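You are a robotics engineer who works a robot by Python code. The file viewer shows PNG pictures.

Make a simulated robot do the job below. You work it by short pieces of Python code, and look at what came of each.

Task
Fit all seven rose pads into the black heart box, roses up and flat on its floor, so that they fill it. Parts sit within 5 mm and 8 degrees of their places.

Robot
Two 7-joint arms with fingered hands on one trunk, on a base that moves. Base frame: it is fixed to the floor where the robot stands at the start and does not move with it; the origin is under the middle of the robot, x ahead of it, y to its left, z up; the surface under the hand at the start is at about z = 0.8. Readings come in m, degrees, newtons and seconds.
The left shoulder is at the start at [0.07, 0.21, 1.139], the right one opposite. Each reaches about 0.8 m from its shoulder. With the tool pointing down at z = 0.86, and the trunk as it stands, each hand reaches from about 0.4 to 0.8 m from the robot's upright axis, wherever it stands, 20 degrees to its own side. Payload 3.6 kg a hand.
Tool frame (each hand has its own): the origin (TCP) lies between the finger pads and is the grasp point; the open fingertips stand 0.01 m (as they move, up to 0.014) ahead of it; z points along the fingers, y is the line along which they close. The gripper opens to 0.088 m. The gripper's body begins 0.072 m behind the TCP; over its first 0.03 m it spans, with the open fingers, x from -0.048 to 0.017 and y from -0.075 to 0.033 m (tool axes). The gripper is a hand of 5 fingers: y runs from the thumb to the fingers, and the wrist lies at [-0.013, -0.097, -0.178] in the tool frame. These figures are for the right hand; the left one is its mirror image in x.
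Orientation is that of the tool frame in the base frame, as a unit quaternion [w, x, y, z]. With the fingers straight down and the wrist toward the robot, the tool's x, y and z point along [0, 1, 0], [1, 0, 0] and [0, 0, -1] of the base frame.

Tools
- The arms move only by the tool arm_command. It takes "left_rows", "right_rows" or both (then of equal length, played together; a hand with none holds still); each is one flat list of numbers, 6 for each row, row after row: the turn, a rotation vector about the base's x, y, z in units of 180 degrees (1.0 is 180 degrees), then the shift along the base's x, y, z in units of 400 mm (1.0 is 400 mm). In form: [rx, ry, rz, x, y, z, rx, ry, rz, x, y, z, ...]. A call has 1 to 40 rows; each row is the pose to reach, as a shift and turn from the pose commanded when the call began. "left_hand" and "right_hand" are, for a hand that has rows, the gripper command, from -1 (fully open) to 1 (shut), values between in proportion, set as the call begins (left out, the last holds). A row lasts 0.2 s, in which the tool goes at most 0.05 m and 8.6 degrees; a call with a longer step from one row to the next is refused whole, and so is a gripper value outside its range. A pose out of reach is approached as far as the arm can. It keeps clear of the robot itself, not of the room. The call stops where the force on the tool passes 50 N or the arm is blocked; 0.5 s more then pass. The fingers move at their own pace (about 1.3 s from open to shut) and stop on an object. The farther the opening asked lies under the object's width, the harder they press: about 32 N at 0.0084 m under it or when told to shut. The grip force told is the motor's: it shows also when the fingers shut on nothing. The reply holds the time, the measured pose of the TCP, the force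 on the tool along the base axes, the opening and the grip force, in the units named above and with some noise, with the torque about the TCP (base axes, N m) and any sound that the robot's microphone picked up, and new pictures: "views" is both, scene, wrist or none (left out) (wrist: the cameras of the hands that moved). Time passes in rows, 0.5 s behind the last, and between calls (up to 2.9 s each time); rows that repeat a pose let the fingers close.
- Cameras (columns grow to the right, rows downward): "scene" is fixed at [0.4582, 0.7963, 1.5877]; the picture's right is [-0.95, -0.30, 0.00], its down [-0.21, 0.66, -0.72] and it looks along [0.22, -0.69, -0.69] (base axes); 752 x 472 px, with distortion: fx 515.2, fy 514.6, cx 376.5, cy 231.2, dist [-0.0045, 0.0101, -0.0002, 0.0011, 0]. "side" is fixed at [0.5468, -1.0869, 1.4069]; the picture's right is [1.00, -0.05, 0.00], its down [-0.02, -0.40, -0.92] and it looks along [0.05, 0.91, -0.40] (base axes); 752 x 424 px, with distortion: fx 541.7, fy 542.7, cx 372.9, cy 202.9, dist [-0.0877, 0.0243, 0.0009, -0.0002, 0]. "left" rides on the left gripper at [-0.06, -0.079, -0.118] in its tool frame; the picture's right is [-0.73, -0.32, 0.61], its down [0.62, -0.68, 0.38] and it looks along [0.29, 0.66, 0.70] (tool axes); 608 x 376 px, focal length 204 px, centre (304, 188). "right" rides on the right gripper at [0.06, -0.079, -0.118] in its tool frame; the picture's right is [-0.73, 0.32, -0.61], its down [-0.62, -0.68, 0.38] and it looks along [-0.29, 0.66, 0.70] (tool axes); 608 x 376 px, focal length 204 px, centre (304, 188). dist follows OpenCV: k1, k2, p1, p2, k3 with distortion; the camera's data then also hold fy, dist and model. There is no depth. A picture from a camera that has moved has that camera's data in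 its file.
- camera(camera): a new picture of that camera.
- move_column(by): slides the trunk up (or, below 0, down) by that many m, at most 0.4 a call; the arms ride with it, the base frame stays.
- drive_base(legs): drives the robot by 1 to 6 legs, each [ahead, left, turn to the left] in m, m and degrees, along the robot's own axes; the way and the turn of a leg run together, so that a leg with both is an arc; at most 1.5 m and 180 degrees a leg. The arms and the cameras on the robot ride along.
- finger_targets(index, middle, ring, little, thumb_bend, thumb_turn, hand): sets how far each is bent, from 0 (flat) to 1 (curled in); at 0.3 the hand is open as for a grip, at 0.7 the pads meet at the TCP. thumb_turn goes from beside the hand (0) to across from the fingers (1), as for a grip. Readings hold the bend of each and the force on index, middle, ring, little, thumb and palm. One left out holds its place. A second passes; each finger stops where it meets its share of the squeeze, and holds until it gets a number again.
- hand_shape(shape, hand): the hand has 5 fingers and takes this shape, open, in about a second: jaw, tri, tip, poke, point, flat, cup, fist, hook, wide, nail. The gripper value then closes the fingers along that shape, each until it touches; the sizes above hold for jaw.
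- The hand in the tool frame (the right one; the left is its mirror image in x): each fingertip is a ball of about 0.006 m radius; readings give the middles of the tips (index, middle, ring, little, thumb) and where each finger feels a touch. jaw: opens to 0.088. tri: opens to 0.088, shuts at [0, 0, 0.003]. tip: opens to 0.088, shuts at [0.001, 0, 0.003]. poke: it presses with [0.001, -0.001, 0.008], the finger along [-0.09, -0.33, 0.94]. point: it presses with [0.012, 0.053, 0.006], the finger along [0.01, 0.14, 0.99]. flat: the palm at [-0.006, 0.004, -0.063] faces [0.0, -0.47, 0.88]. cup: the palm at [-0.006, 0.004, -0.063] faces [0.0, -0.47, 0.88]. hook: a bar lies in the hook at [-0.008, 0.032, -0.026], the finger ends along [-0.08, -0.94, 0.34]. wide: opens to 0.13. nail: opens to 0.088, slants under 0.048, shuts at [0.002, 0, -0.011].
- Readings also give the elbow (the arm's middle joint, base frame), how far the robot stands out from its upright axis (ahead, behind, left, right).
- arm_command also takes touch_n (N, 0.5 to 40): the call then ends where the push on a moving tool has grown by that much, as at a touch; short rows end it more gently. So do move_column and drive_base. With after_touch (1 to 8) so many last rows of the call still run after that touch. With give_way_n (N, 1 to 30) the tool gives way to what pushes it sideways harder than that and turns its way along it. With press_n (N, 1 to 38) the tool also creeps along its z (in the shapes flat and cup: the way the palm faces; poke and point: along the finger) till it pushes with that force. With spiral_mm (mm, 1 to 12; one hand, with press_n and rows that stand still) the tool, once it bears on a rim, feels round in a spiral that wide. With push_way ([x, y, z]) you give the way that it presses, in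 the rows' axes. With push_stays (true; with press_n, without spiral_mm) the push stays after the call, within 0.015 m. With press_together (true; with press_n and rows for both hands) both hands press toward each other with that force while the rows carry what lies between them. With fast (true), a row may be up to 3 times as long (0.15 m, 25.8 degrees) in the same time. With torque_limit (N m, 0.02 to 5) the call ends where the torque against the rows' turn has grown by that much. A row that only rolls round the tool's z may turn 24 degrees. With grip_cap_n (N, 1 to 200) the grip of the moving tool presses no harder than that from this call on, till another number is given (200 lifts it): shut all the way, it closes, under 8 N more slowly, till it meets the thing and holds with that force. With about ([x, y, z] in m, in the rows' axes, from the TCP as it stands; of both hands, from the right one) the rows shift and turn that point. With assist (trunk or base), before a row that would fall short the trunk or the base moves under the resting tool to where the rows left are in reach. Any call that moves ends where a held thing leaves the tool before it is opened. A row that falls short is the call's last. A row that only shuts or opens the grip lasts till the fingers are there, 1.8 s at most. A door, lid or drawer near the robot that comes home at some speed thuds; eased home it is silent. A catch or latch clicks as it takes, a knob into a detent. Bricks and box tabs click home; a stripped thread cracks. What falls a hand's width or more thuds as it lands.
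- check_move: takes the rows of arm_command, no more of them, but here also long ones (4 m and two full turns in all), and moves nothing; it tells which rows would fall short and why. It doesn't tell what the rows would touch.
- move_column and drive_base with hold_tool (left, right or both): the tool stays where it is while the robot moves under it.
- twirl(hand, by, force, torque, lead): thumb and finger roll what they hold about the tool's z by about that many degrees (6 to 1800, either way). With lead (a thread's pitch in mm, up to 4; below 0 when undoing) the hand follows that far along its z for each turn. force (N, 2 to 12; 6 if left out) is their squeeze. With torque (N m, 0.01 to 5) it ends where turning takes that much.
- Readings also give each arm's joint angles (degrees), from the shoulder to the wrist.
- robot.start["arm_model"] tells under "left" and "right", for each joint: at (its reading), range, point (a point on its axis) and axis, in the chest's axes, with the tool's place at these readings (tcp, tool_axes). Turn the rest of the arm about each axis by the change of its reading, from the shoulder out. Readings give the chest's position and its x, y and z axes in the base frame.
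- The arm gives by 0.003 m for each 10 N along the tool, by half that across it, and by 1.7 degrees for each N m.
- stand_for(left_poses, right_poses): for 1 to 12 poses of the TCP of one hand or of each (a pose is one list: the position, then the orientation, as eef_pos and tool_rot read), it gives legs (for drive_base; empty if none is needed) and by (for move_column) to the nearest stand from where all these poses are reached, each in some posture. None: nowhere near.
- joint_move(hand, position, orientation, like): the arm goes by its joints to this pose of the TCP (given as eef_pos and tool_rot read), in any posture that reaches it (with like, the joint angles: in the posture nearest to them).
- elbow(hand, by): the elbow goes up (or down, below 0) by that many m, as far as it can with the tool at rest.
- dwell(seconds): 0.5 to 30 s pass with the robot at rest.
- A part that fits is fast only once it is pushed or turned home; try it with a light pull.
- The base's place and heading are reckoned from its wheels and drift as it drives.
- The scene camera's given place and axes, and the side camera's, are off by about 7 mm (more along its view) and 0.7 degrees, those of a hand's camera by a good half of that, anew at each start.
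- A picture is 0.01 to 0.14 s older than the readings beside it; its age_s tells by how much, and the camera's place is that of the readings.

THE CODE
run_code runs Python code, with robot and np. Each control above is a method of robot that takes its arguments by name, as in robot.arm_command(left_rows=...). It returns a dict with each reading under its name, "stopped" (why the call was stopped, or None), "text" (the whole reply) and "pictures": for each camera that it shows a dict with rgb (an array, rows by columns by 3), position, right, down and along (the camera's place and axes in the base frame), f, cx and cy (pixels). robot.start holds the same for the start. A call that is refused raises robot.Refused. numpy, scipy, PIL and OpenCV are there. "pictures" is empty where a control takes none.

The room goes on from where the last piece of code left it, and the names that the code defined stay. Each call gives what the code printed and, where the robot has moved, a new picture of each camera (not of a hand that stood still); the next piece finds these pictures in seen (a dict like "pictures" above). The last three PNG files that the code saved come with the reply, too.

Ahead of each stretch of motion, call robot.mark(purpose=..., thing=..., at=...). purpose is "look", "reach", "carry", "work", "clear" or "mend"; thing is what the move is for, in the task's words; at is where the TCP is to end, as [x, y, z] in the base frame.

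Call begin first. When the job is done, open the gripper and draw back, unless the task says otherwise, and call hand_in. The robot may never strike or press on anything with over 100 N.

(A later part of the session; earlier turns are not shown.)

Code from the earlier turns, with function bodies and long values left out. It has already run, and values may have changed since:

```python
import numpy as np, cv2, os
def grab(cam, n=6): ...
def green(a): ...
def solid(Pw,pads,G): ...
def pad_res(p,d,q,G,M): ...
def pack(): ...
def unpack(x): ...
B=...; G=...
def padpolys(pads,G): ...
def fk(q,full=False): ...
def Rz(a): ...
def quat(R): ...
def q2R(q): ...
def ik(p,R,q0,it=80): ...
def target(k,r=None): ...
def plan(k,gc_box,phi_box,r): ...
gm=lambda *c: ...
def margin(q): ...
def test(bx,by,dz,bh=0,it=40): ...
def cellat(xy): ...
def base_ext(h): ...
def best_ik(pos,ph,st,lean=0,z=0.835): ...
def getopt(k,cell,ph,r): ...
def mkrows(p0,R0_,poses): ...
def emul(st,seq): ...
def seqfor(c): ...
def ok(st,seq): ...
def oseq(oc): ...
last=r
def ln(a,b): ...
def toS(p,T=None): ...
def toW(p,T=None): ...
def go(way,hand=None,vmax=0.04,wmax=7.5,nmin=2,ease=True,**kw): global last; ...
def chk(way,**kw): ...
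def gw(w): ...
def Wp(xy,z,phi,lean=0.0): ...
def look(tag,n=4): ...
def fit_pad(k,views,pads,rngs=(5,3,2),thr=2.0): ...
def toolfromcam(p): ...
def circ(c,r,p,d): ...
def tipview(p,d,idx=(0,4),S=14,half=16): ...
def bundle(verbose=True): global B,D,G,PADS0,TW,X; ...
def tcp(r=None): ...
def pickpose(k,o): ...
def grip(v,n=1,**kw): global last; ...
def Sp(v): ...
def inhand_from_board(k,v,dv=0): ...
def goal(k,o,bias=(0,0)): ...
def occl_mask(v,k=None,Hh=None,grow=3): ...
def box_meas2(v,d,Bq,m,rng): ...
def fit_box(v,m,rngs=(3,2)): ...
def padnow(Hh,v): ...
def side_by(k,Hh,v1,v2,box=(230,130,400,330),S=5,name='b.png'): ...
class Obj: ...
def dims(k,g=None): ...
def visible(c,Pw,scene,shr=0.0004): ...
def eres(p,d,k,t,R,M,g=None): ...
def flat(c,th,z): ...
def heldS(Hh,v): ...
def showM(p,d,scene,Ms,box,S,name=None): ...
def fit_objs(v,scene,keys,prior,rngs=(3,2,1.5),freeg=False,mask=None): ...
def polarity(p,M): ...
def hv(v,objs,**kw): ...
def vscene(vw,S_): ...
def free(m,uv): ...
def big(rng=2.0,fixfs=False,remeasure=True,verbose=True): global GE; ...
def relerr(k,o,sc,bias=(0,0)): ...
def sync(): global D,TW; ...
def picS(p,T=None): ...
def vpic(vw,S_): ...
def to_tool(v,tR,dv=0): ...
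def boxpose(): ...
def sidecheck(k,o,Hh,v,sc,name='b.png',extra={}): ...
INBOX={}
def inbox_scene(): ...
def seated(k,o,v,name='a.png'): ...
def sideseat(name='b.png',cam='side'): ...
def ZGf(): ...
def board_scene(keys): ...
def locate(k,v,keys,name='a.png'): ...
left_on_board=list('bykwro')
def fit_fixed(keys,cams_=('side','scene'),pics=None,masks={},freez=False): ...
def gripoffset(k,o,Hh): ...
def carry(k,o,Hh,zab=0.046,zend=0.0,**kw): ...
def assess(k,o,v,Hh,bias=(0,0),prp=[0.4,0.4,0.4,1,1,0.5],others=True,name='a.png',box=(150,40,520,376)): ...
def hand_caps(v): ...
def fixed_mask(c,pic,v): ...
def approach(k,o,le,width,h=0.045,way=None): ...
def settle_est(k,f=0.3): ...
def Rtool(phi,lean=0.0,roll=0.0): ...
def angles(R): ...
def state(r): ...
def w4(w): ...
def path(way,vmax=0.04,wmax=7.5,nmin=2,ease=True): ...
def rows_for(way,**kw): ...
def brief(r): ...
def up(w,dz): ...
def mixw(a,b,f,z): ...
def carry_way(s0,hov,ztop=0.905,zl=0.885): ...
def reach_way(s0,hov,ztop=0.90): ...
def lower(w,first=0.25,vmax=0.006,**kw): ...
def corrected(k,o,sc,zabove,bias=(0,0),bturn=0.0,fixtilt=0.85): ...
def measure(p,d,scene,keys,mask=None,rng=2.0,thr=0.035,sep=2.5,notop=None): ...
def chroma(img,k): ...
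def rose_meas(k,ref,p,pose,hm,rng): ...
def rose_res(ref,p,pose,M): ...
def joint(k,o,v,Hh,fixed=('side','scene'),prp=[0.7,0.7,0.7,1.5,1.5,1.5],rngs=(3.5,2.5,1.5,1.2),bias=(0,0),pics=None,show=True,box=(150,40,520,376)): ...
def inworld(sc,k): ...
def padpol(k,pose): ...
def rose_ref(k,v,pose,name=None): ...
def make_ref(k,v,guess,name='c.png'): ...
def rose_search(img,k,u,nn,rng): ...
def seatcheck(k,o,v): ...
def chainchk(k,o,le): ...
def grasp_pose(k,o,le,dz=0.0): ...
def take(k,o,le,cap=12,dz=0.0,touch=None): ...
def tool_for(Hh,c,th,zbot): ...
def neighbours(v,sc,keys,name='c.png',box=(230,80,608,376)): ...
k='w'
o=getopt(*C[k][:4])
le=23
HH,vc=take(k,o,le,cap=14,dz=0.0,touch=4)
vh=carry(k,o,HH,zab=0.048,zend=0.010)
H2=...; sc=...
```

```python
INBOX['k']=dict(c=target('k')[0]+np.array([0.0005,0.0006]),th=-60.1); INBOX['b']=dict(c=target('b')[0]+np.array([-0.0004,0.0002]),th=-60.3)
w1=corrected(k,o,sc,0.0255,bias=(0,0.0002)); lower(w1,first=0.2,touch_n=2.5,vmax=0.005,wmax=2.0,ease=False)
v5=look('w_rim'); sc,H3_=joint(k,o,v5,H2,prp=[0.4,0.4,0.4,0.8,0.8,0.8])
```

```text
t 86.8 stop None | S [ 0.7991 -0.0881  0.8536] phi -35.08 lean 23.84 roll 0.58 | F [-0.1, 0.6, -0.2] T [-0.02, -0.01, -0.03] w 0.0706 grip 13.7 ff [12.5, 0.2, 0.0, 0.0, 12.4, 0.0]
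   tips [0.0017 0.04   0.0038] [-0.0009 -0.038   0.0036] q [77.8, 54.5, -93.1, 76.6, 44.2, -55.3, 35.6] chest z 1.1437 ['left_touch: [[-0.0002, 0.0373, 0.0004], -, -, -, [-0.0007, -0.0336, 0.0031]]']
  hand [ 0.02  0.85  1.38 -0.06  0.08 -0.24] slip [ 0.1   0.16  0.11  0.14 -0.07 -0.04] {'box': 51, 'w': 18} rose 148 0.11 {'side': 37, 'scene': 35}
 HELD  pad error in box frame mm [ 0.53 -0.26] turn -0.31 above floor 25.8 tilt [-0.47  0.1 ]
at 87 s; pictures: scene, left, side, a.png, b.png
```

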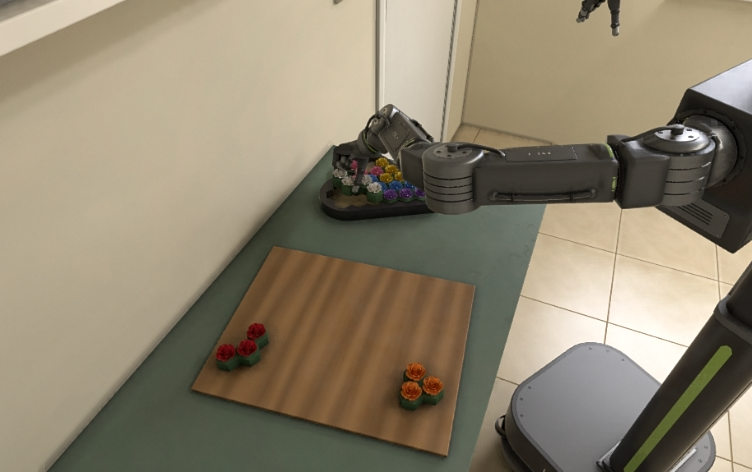

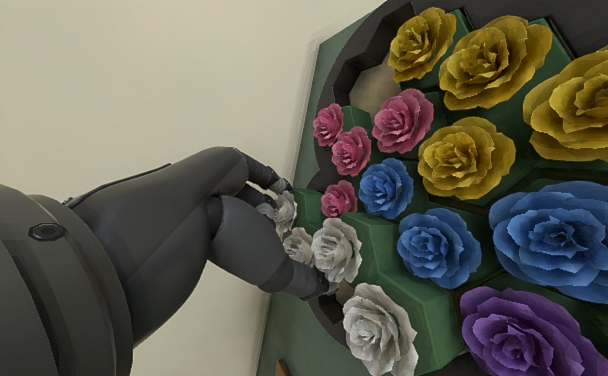

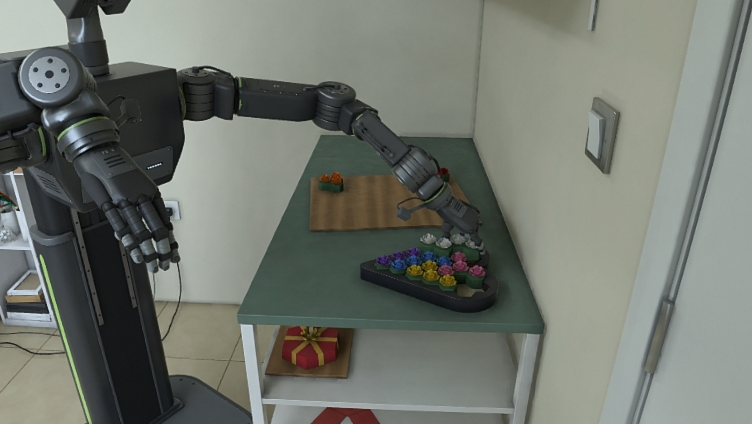

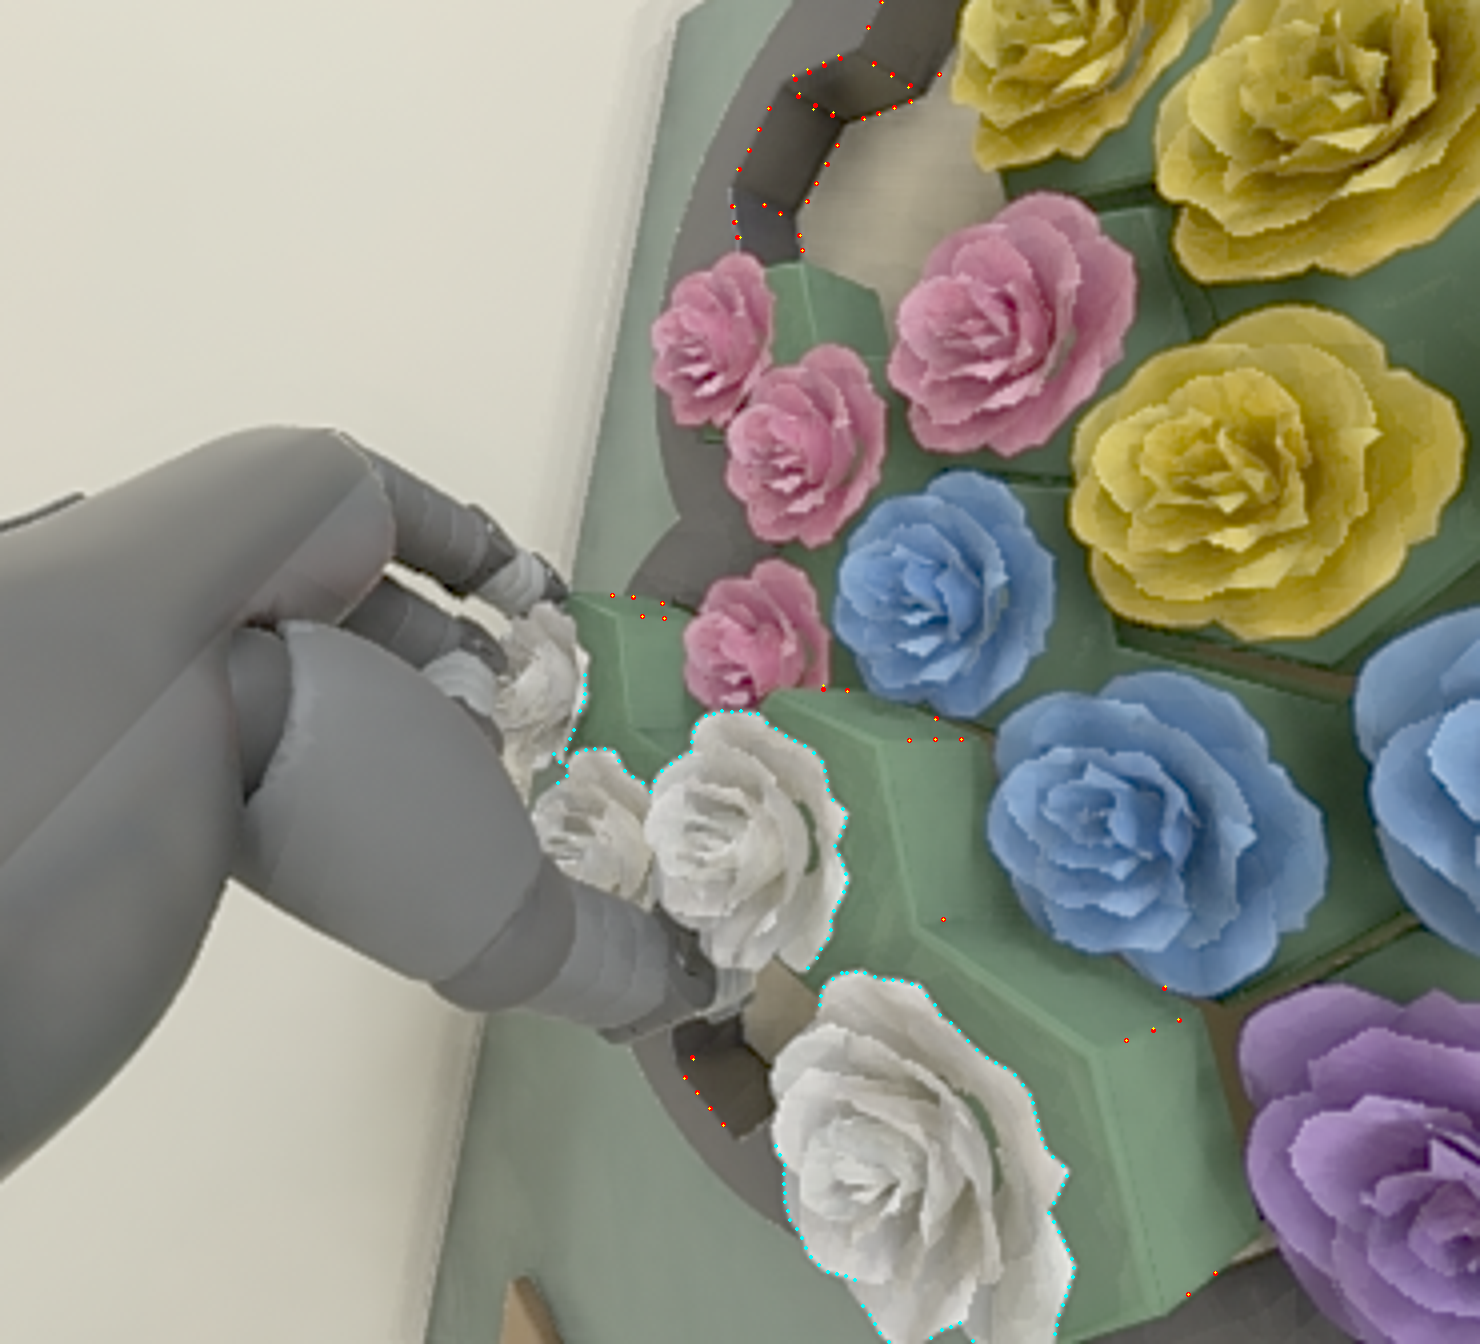

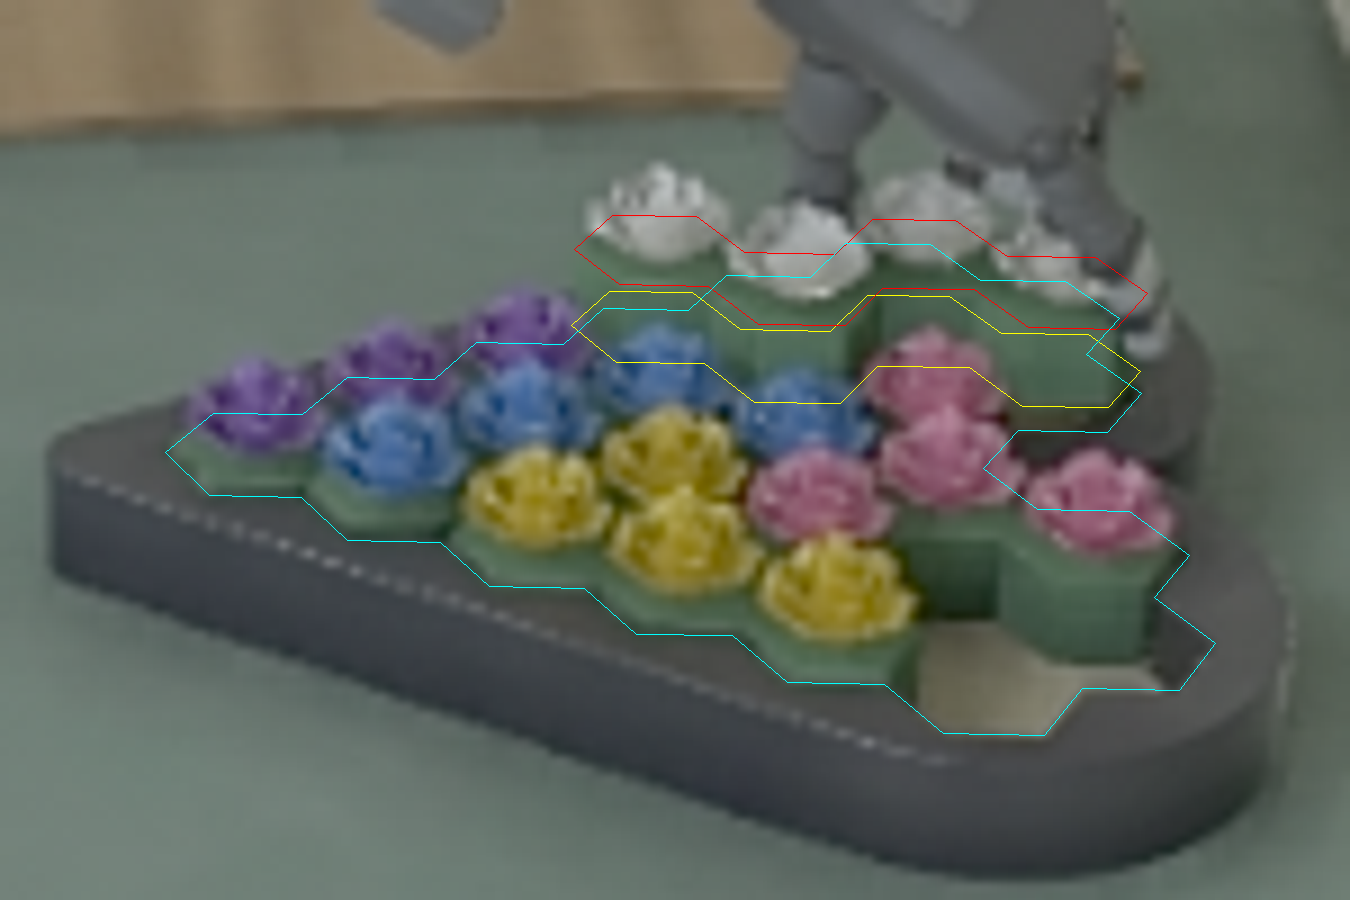

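```python
w2=corrected(k,o,sc,0.0113,bias=(0,0.0002),fixtilt=0.5); lower(w2,first=0.1,touch_n=2.5,vmax=0.003,ease=False)
v6=look('w_in'); sc,H4_=joint(k,o,v6,H3_,prp=[0.6,0.6,0.6,1.2,1.2,1.2])
```

```text
t 88.1 stop stopped in row 4 (left hand): the force on the tool changed by as much as was asked; the commanded pose now lies on the row's line, as far along as the tool got | S [ 0.7969 -0.087   0.8495] phi -34.70 lean 23.47 roll 0.92 | F [-0.5, -0.8, 0.0] T [0.04, -0.03, 0.01] w 0.0706 grip 14.1 ff [12.5, 0.4, 0.1, 0.0, 12.4, 0.0]
   tips [0.0017 0.04   0.0038] [ 0.0001 -0.0379  0.0031] q [77.2, 54.3, -92.9, 76.3, 44.4, -55.3, 35.9] chest z 1.1437 ['left_touch: [[-0.0001, 0.0366, 0.0009], -, -, -, [-0.0003, -0.0341, 0.0037]]']
  hand [ 0.51  0.28  0.15 -0.08  0.06 -0.12] slip [ 0.3   0.32  0.16  0.19  0.24 -0.38] {'box': 46, 'w': 13} rose 150 0.15 {'side': 29, 'scene': 38}
 HELD  pad error in box frame mm [-1.16  0.41] turn -0.18 above floor 21.0 tilt [0.24 0.09]
at 88 s; pictures: scene, left, side, a.png, b.png
```

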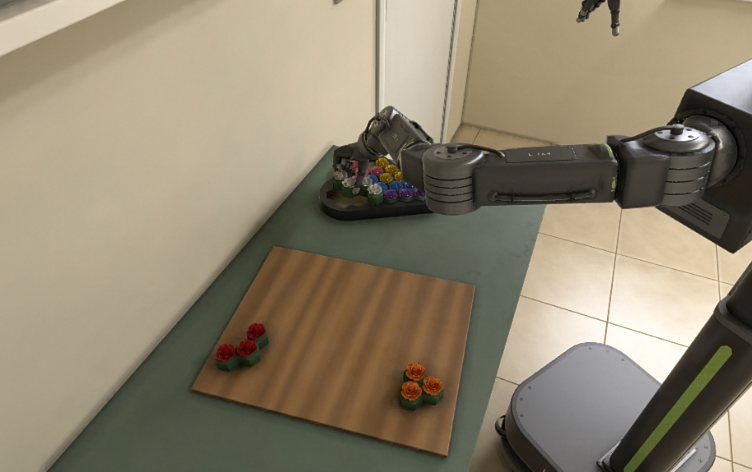

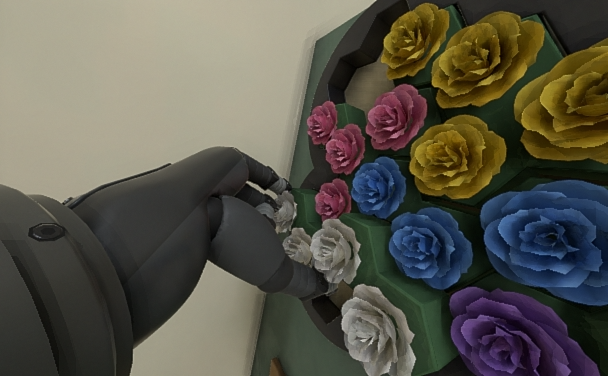

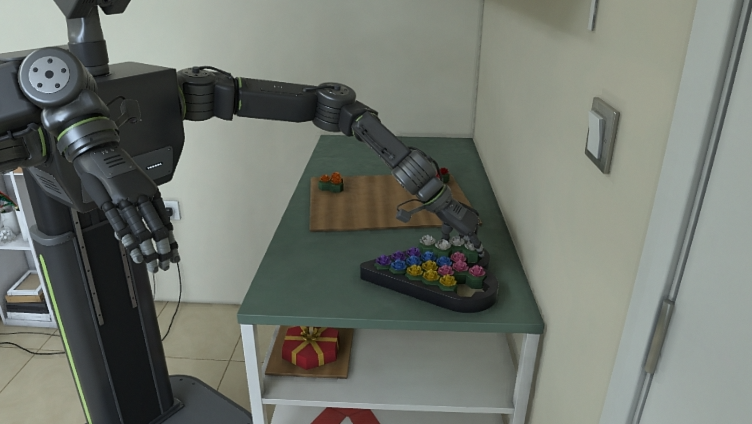

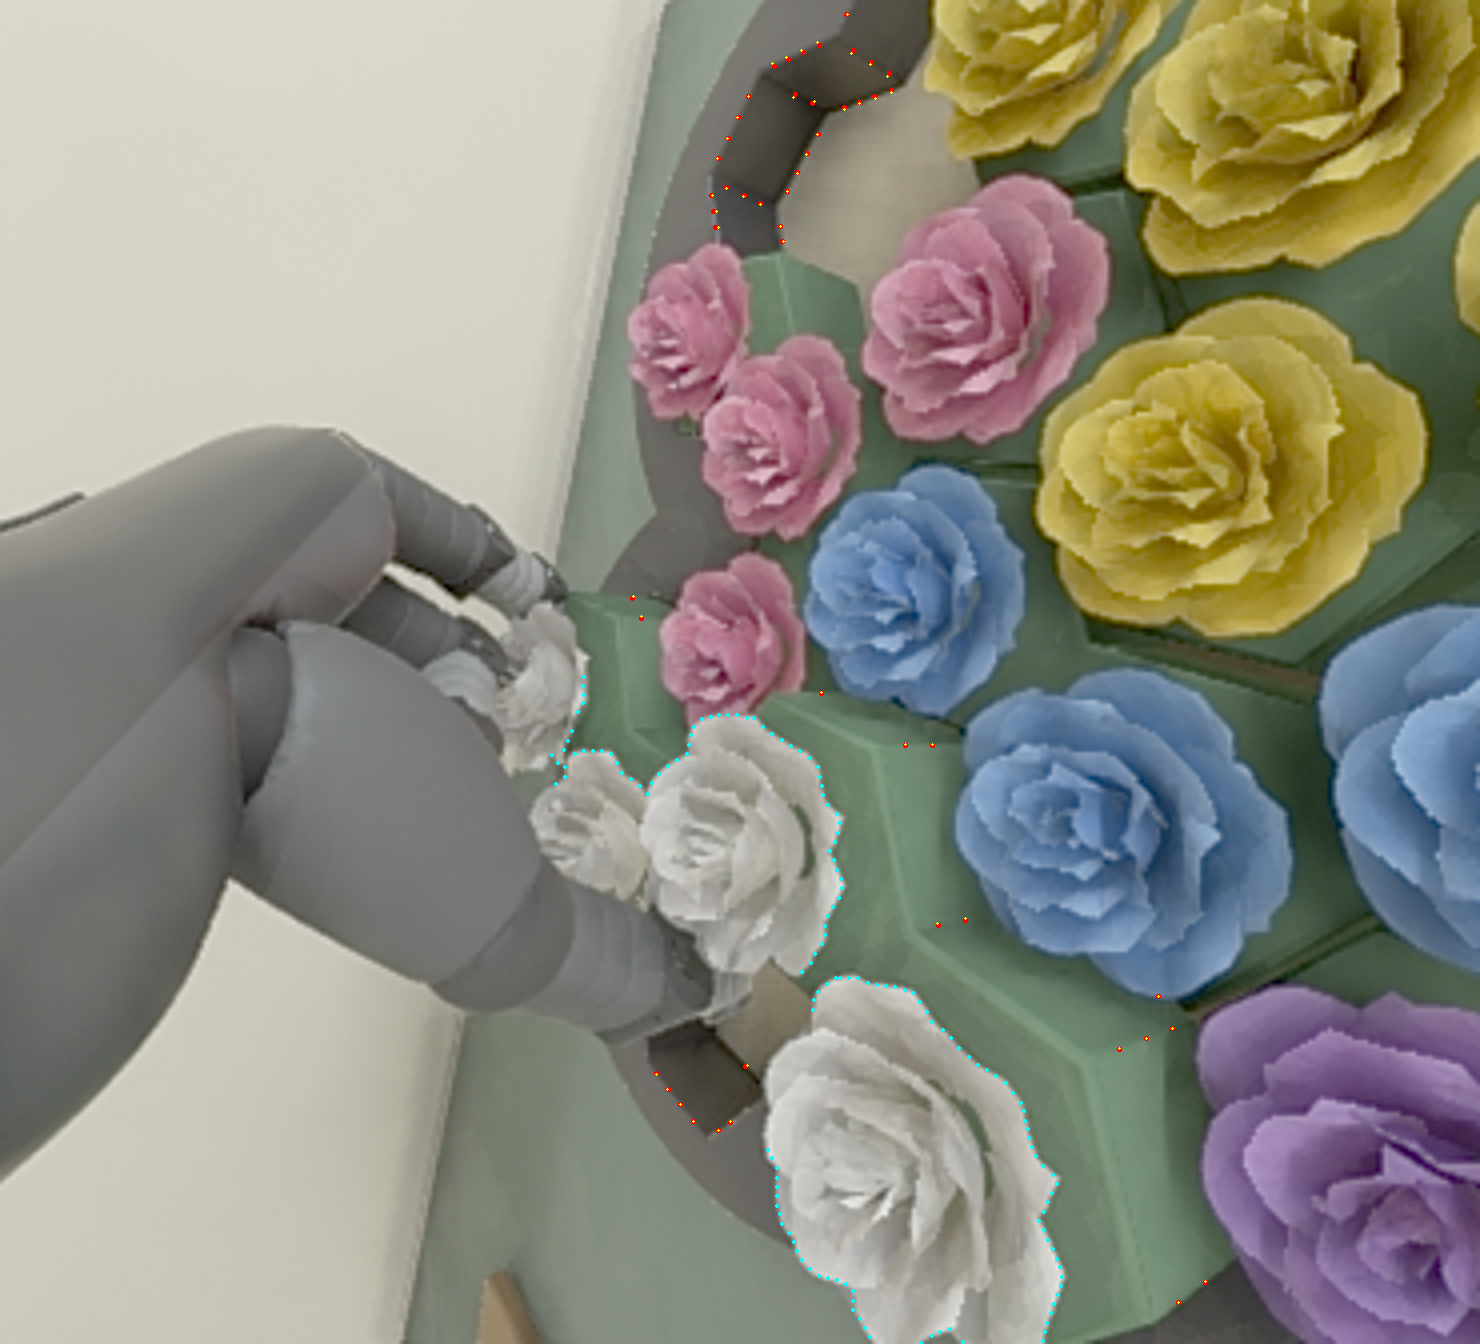

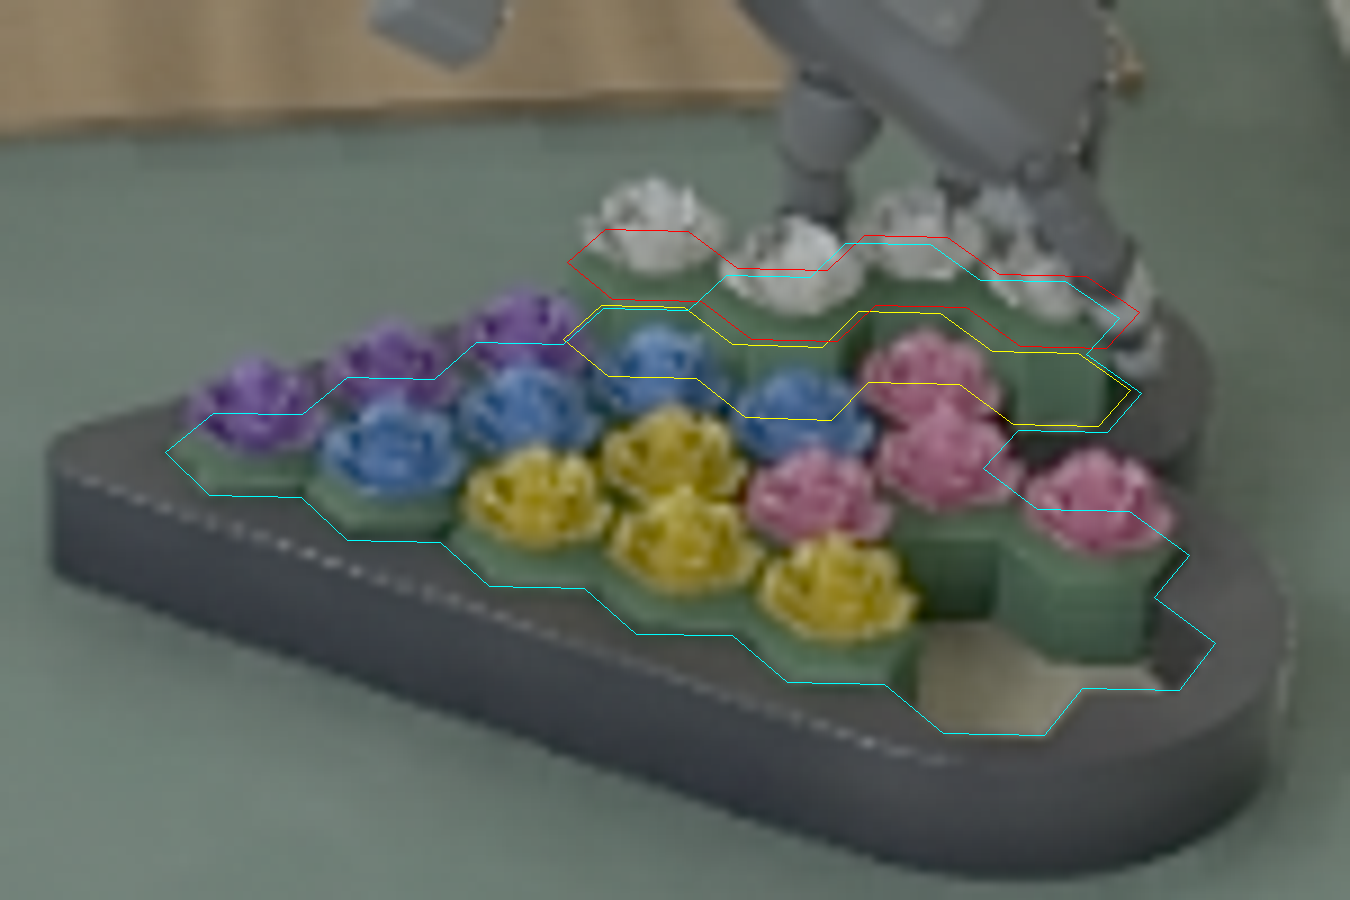

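```python
w2=corrected(k,o,sc,0.0113,bias=(0.0001,0.0002),fixtilt=0.0); s0=state(last); print(w2,s0)
wm=(np.r_[w2[0][:2],s0[0][2]+0.0004],*w2[1:])
go([wm,up(wm,-0.0006),w2],vmax=0.0025,touch_n=2.5,ease=False)
v6=look('w_in'); sc,H4_=joint(k,o,v6,H4_,prp=[0.6,0.6,0.6,1.2,1.2,1.2])
```

```text
(array([ 0.7988, -0.08  ,  0.8403]), np.float64(-34.51684486331143), np.float64(23.466201355361672), np.float64(0.919846056332661)) (array([ 0.7975, -0.0798,  0.85  ]), np.float64(-34.69791423951646), np.float64(23.466201355361672), np.float64(0.919846056332661))
t 89.6 stop stopped in row 5 (left hand): the force on the tool changed by as much as was asked; the commanded pose now lies on the row's line, as far along as the tool got | S [ 0.7978 -0.0887  0.8457] phi -34.58 lean 23.51 roll 1.01 | F [0.4, 0.9, 0.1] T [0.05, 0.0, 0.03] w 0.0701 grip 14.2 ff [11.7, 0.2, 0.1, 0.0, 12.3, 0.1]
   tips [0.0004 0.04   0.0036] [ 0.0006 -0.0373  0.0029] q [76.7, 53.9, -92.7, 75.4, 44.3, -54.9, 35.7] chest z 1.1437 ['left_touch: [[-0.001, 0.0363, 0.0007], -, -, -, [0.0, -0.0345, 0.003]]']
  hand [ 0.95  1.67  0.37 -0.07 -0.   -0.05] slip [-0.21 -0.52 -0.29  0.43  0.13 -0.53] {'box': 49, 'w': 11} rose 148 0.12 {'side': 14, 'scene': 33}
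 HELD  pad error in box frame mm [ 0.02 -0.02] turn -0.52 above floor 17.1 tilt [ 0.4  -0.42]
at 90 s; pictures: scene, left, side, a.png, b.png
```

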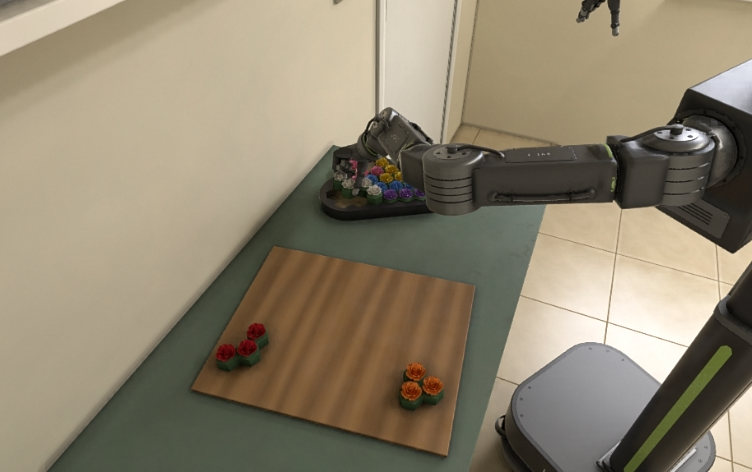

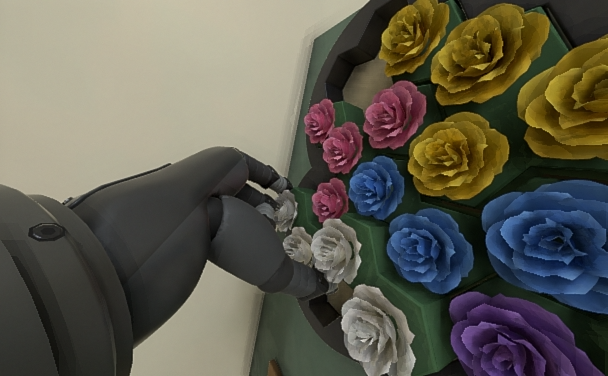

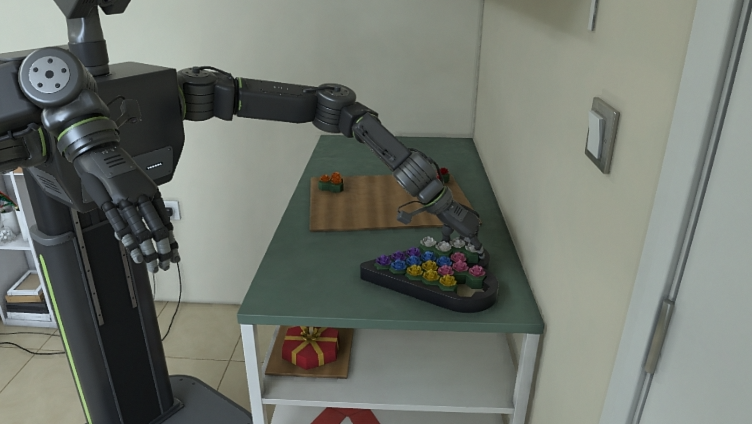

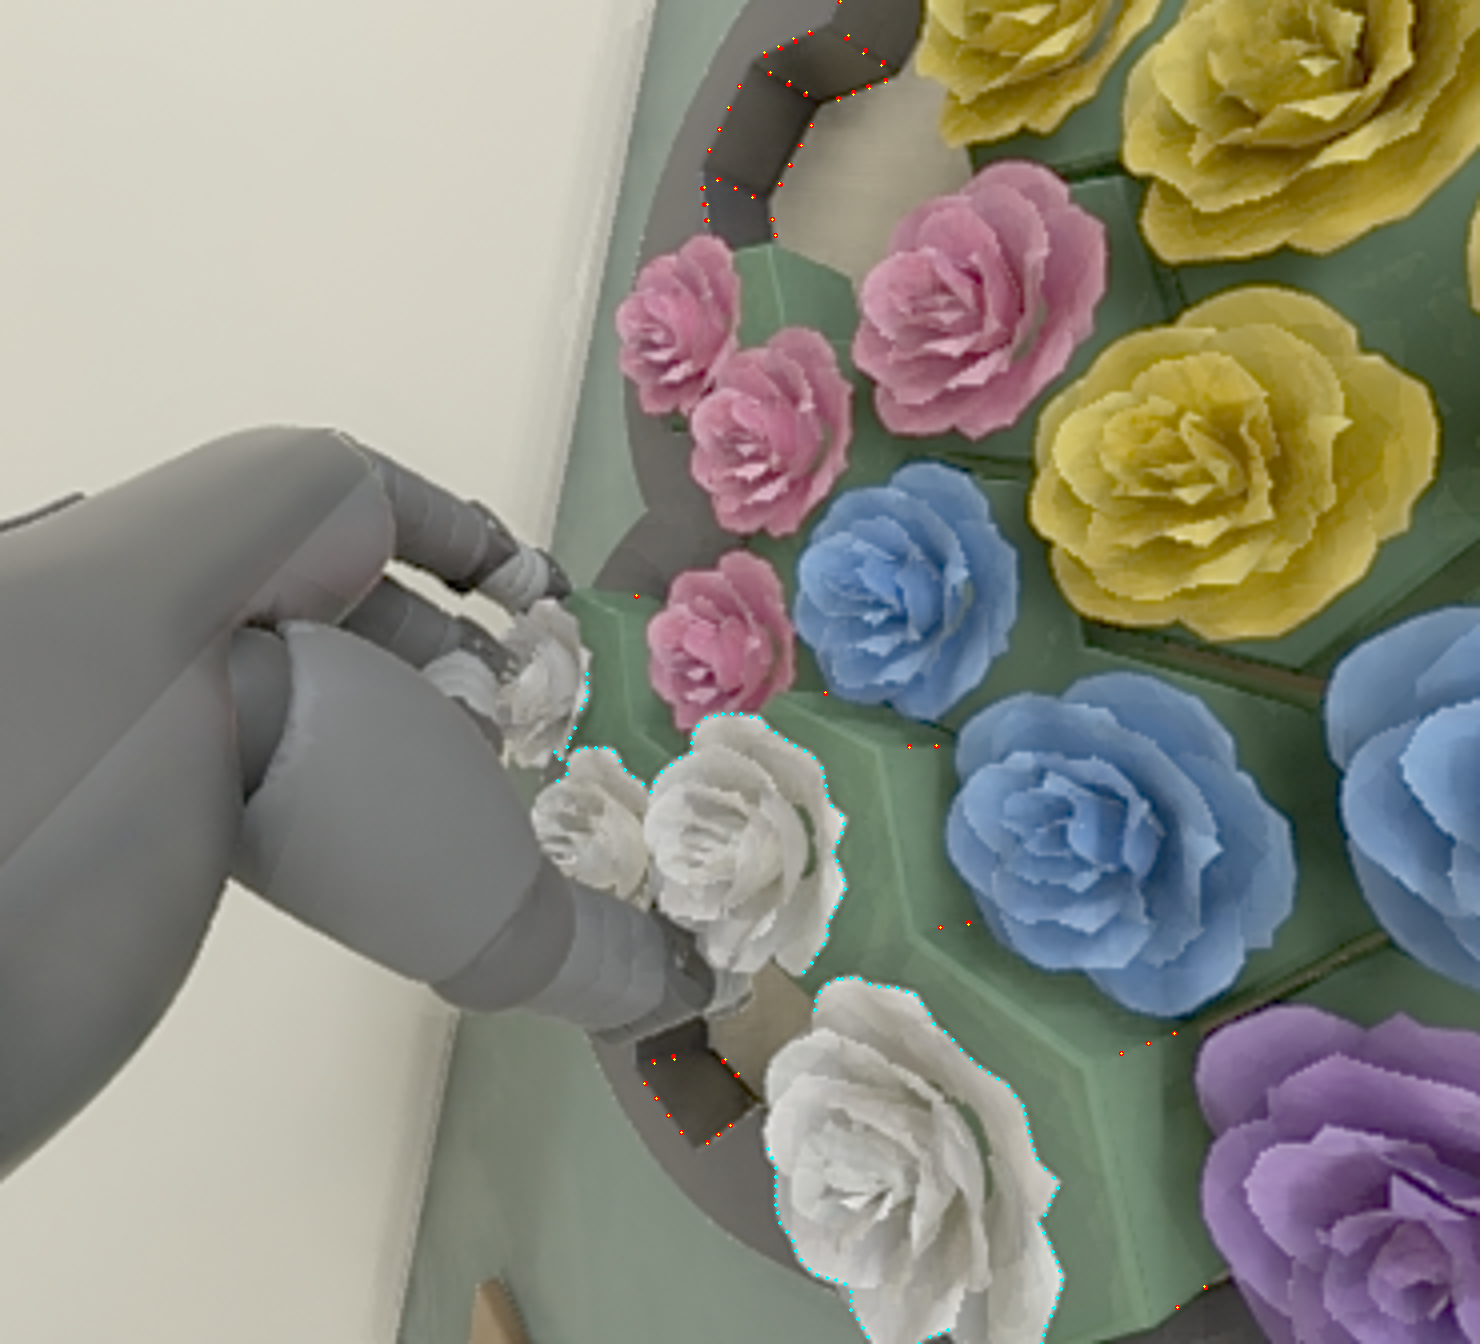

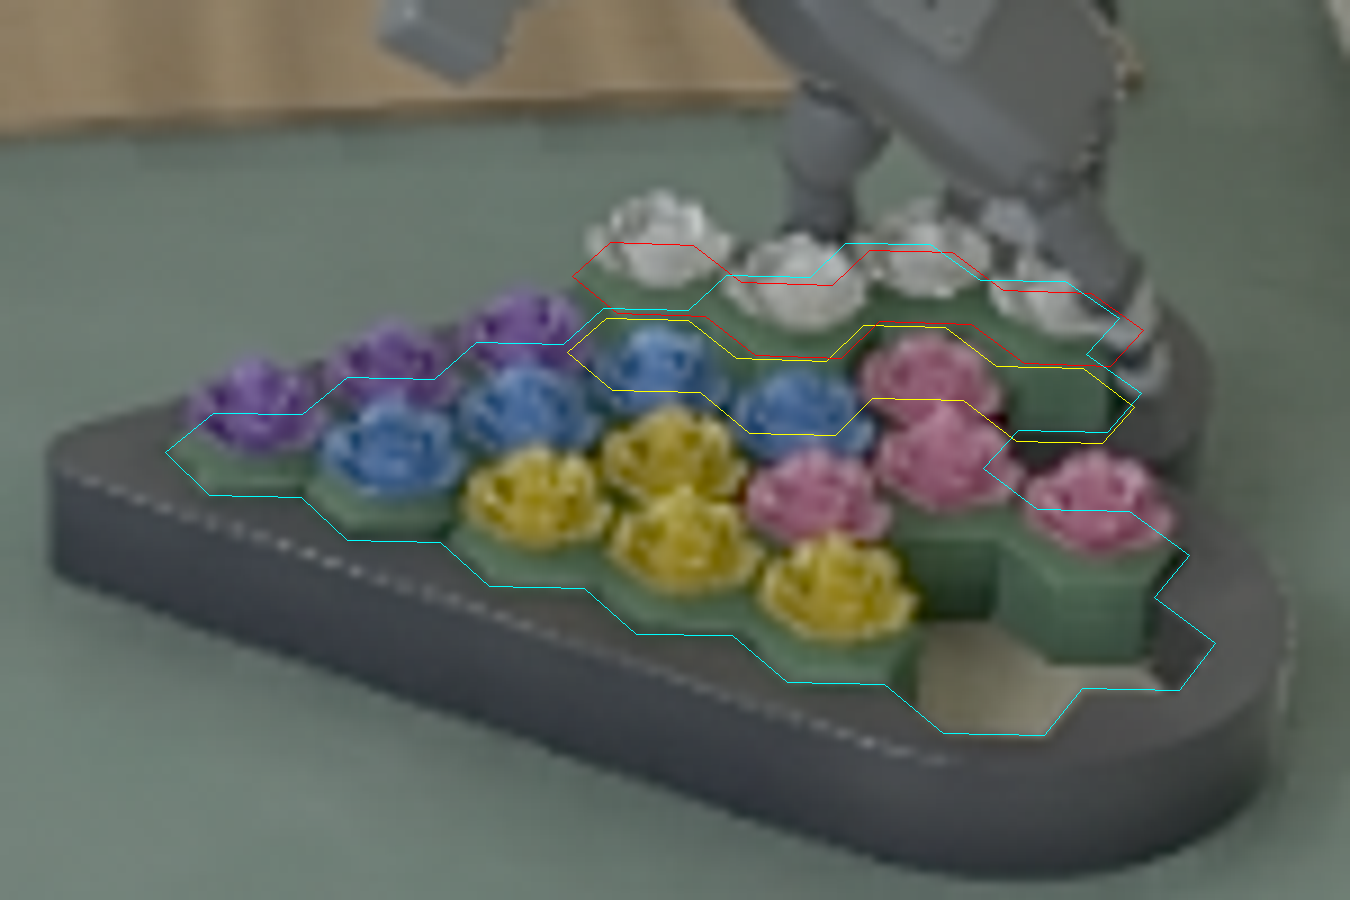

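```python
dzz=0.0171-0.0110
rows=[]
for f in (0.33,0.67,1.0): rows+=[0,0,0,0,0.0003*f/0.4,-dzz*f/0.4]
last=robot.arm_command(left_rows=rows,touch_n=4); brief(last)
v6=look('w_in'); sc,H4_=joint(k,o,v6,H4_,prp=[0.6,0.6,0.6,1.2,1.2,1.2])
```

```text
t 91.2 stop None | S [ 0.7971 -0.0876  0.8402] phi -34.66 lean 23.51 roll 0.92 | F [0.7, -0.3, 0.1] T [0.0, -0.01, -0.03] w 0.07 grip 13.4 ff [12.2, 0.2, 0.1, 0.0, 12.0, 0.0]
   tips [0.0004 0.04   0.0036] [ 0.0006 -0.0373  0.0029] q [76.0, 53.7, -92.8, 74.9, 43.8, -54.1, 36.1] chest z 1.1437 ['left_touch: [[-0.0011, 0.0379, 0.0012], -, -, -, [0.0006, -0.0337, 0.0032]]']
  hand [ 1.92  1.27  0.04 -0.09  0.06 -0.04] slip [-0.02 -0.02  0.07 -0.34  0.35  0.04] {'box': 48, 'w': 4} rose 147 0.20 {'side': 7, 'scene': 35}
 HELD  pad error in box frame mm [0.08 0.64] turn -0.55 above floor 11.5 tilt [0.71 0.02]
at 91 s; pictures: scene, left, side, a.png, b.png
```

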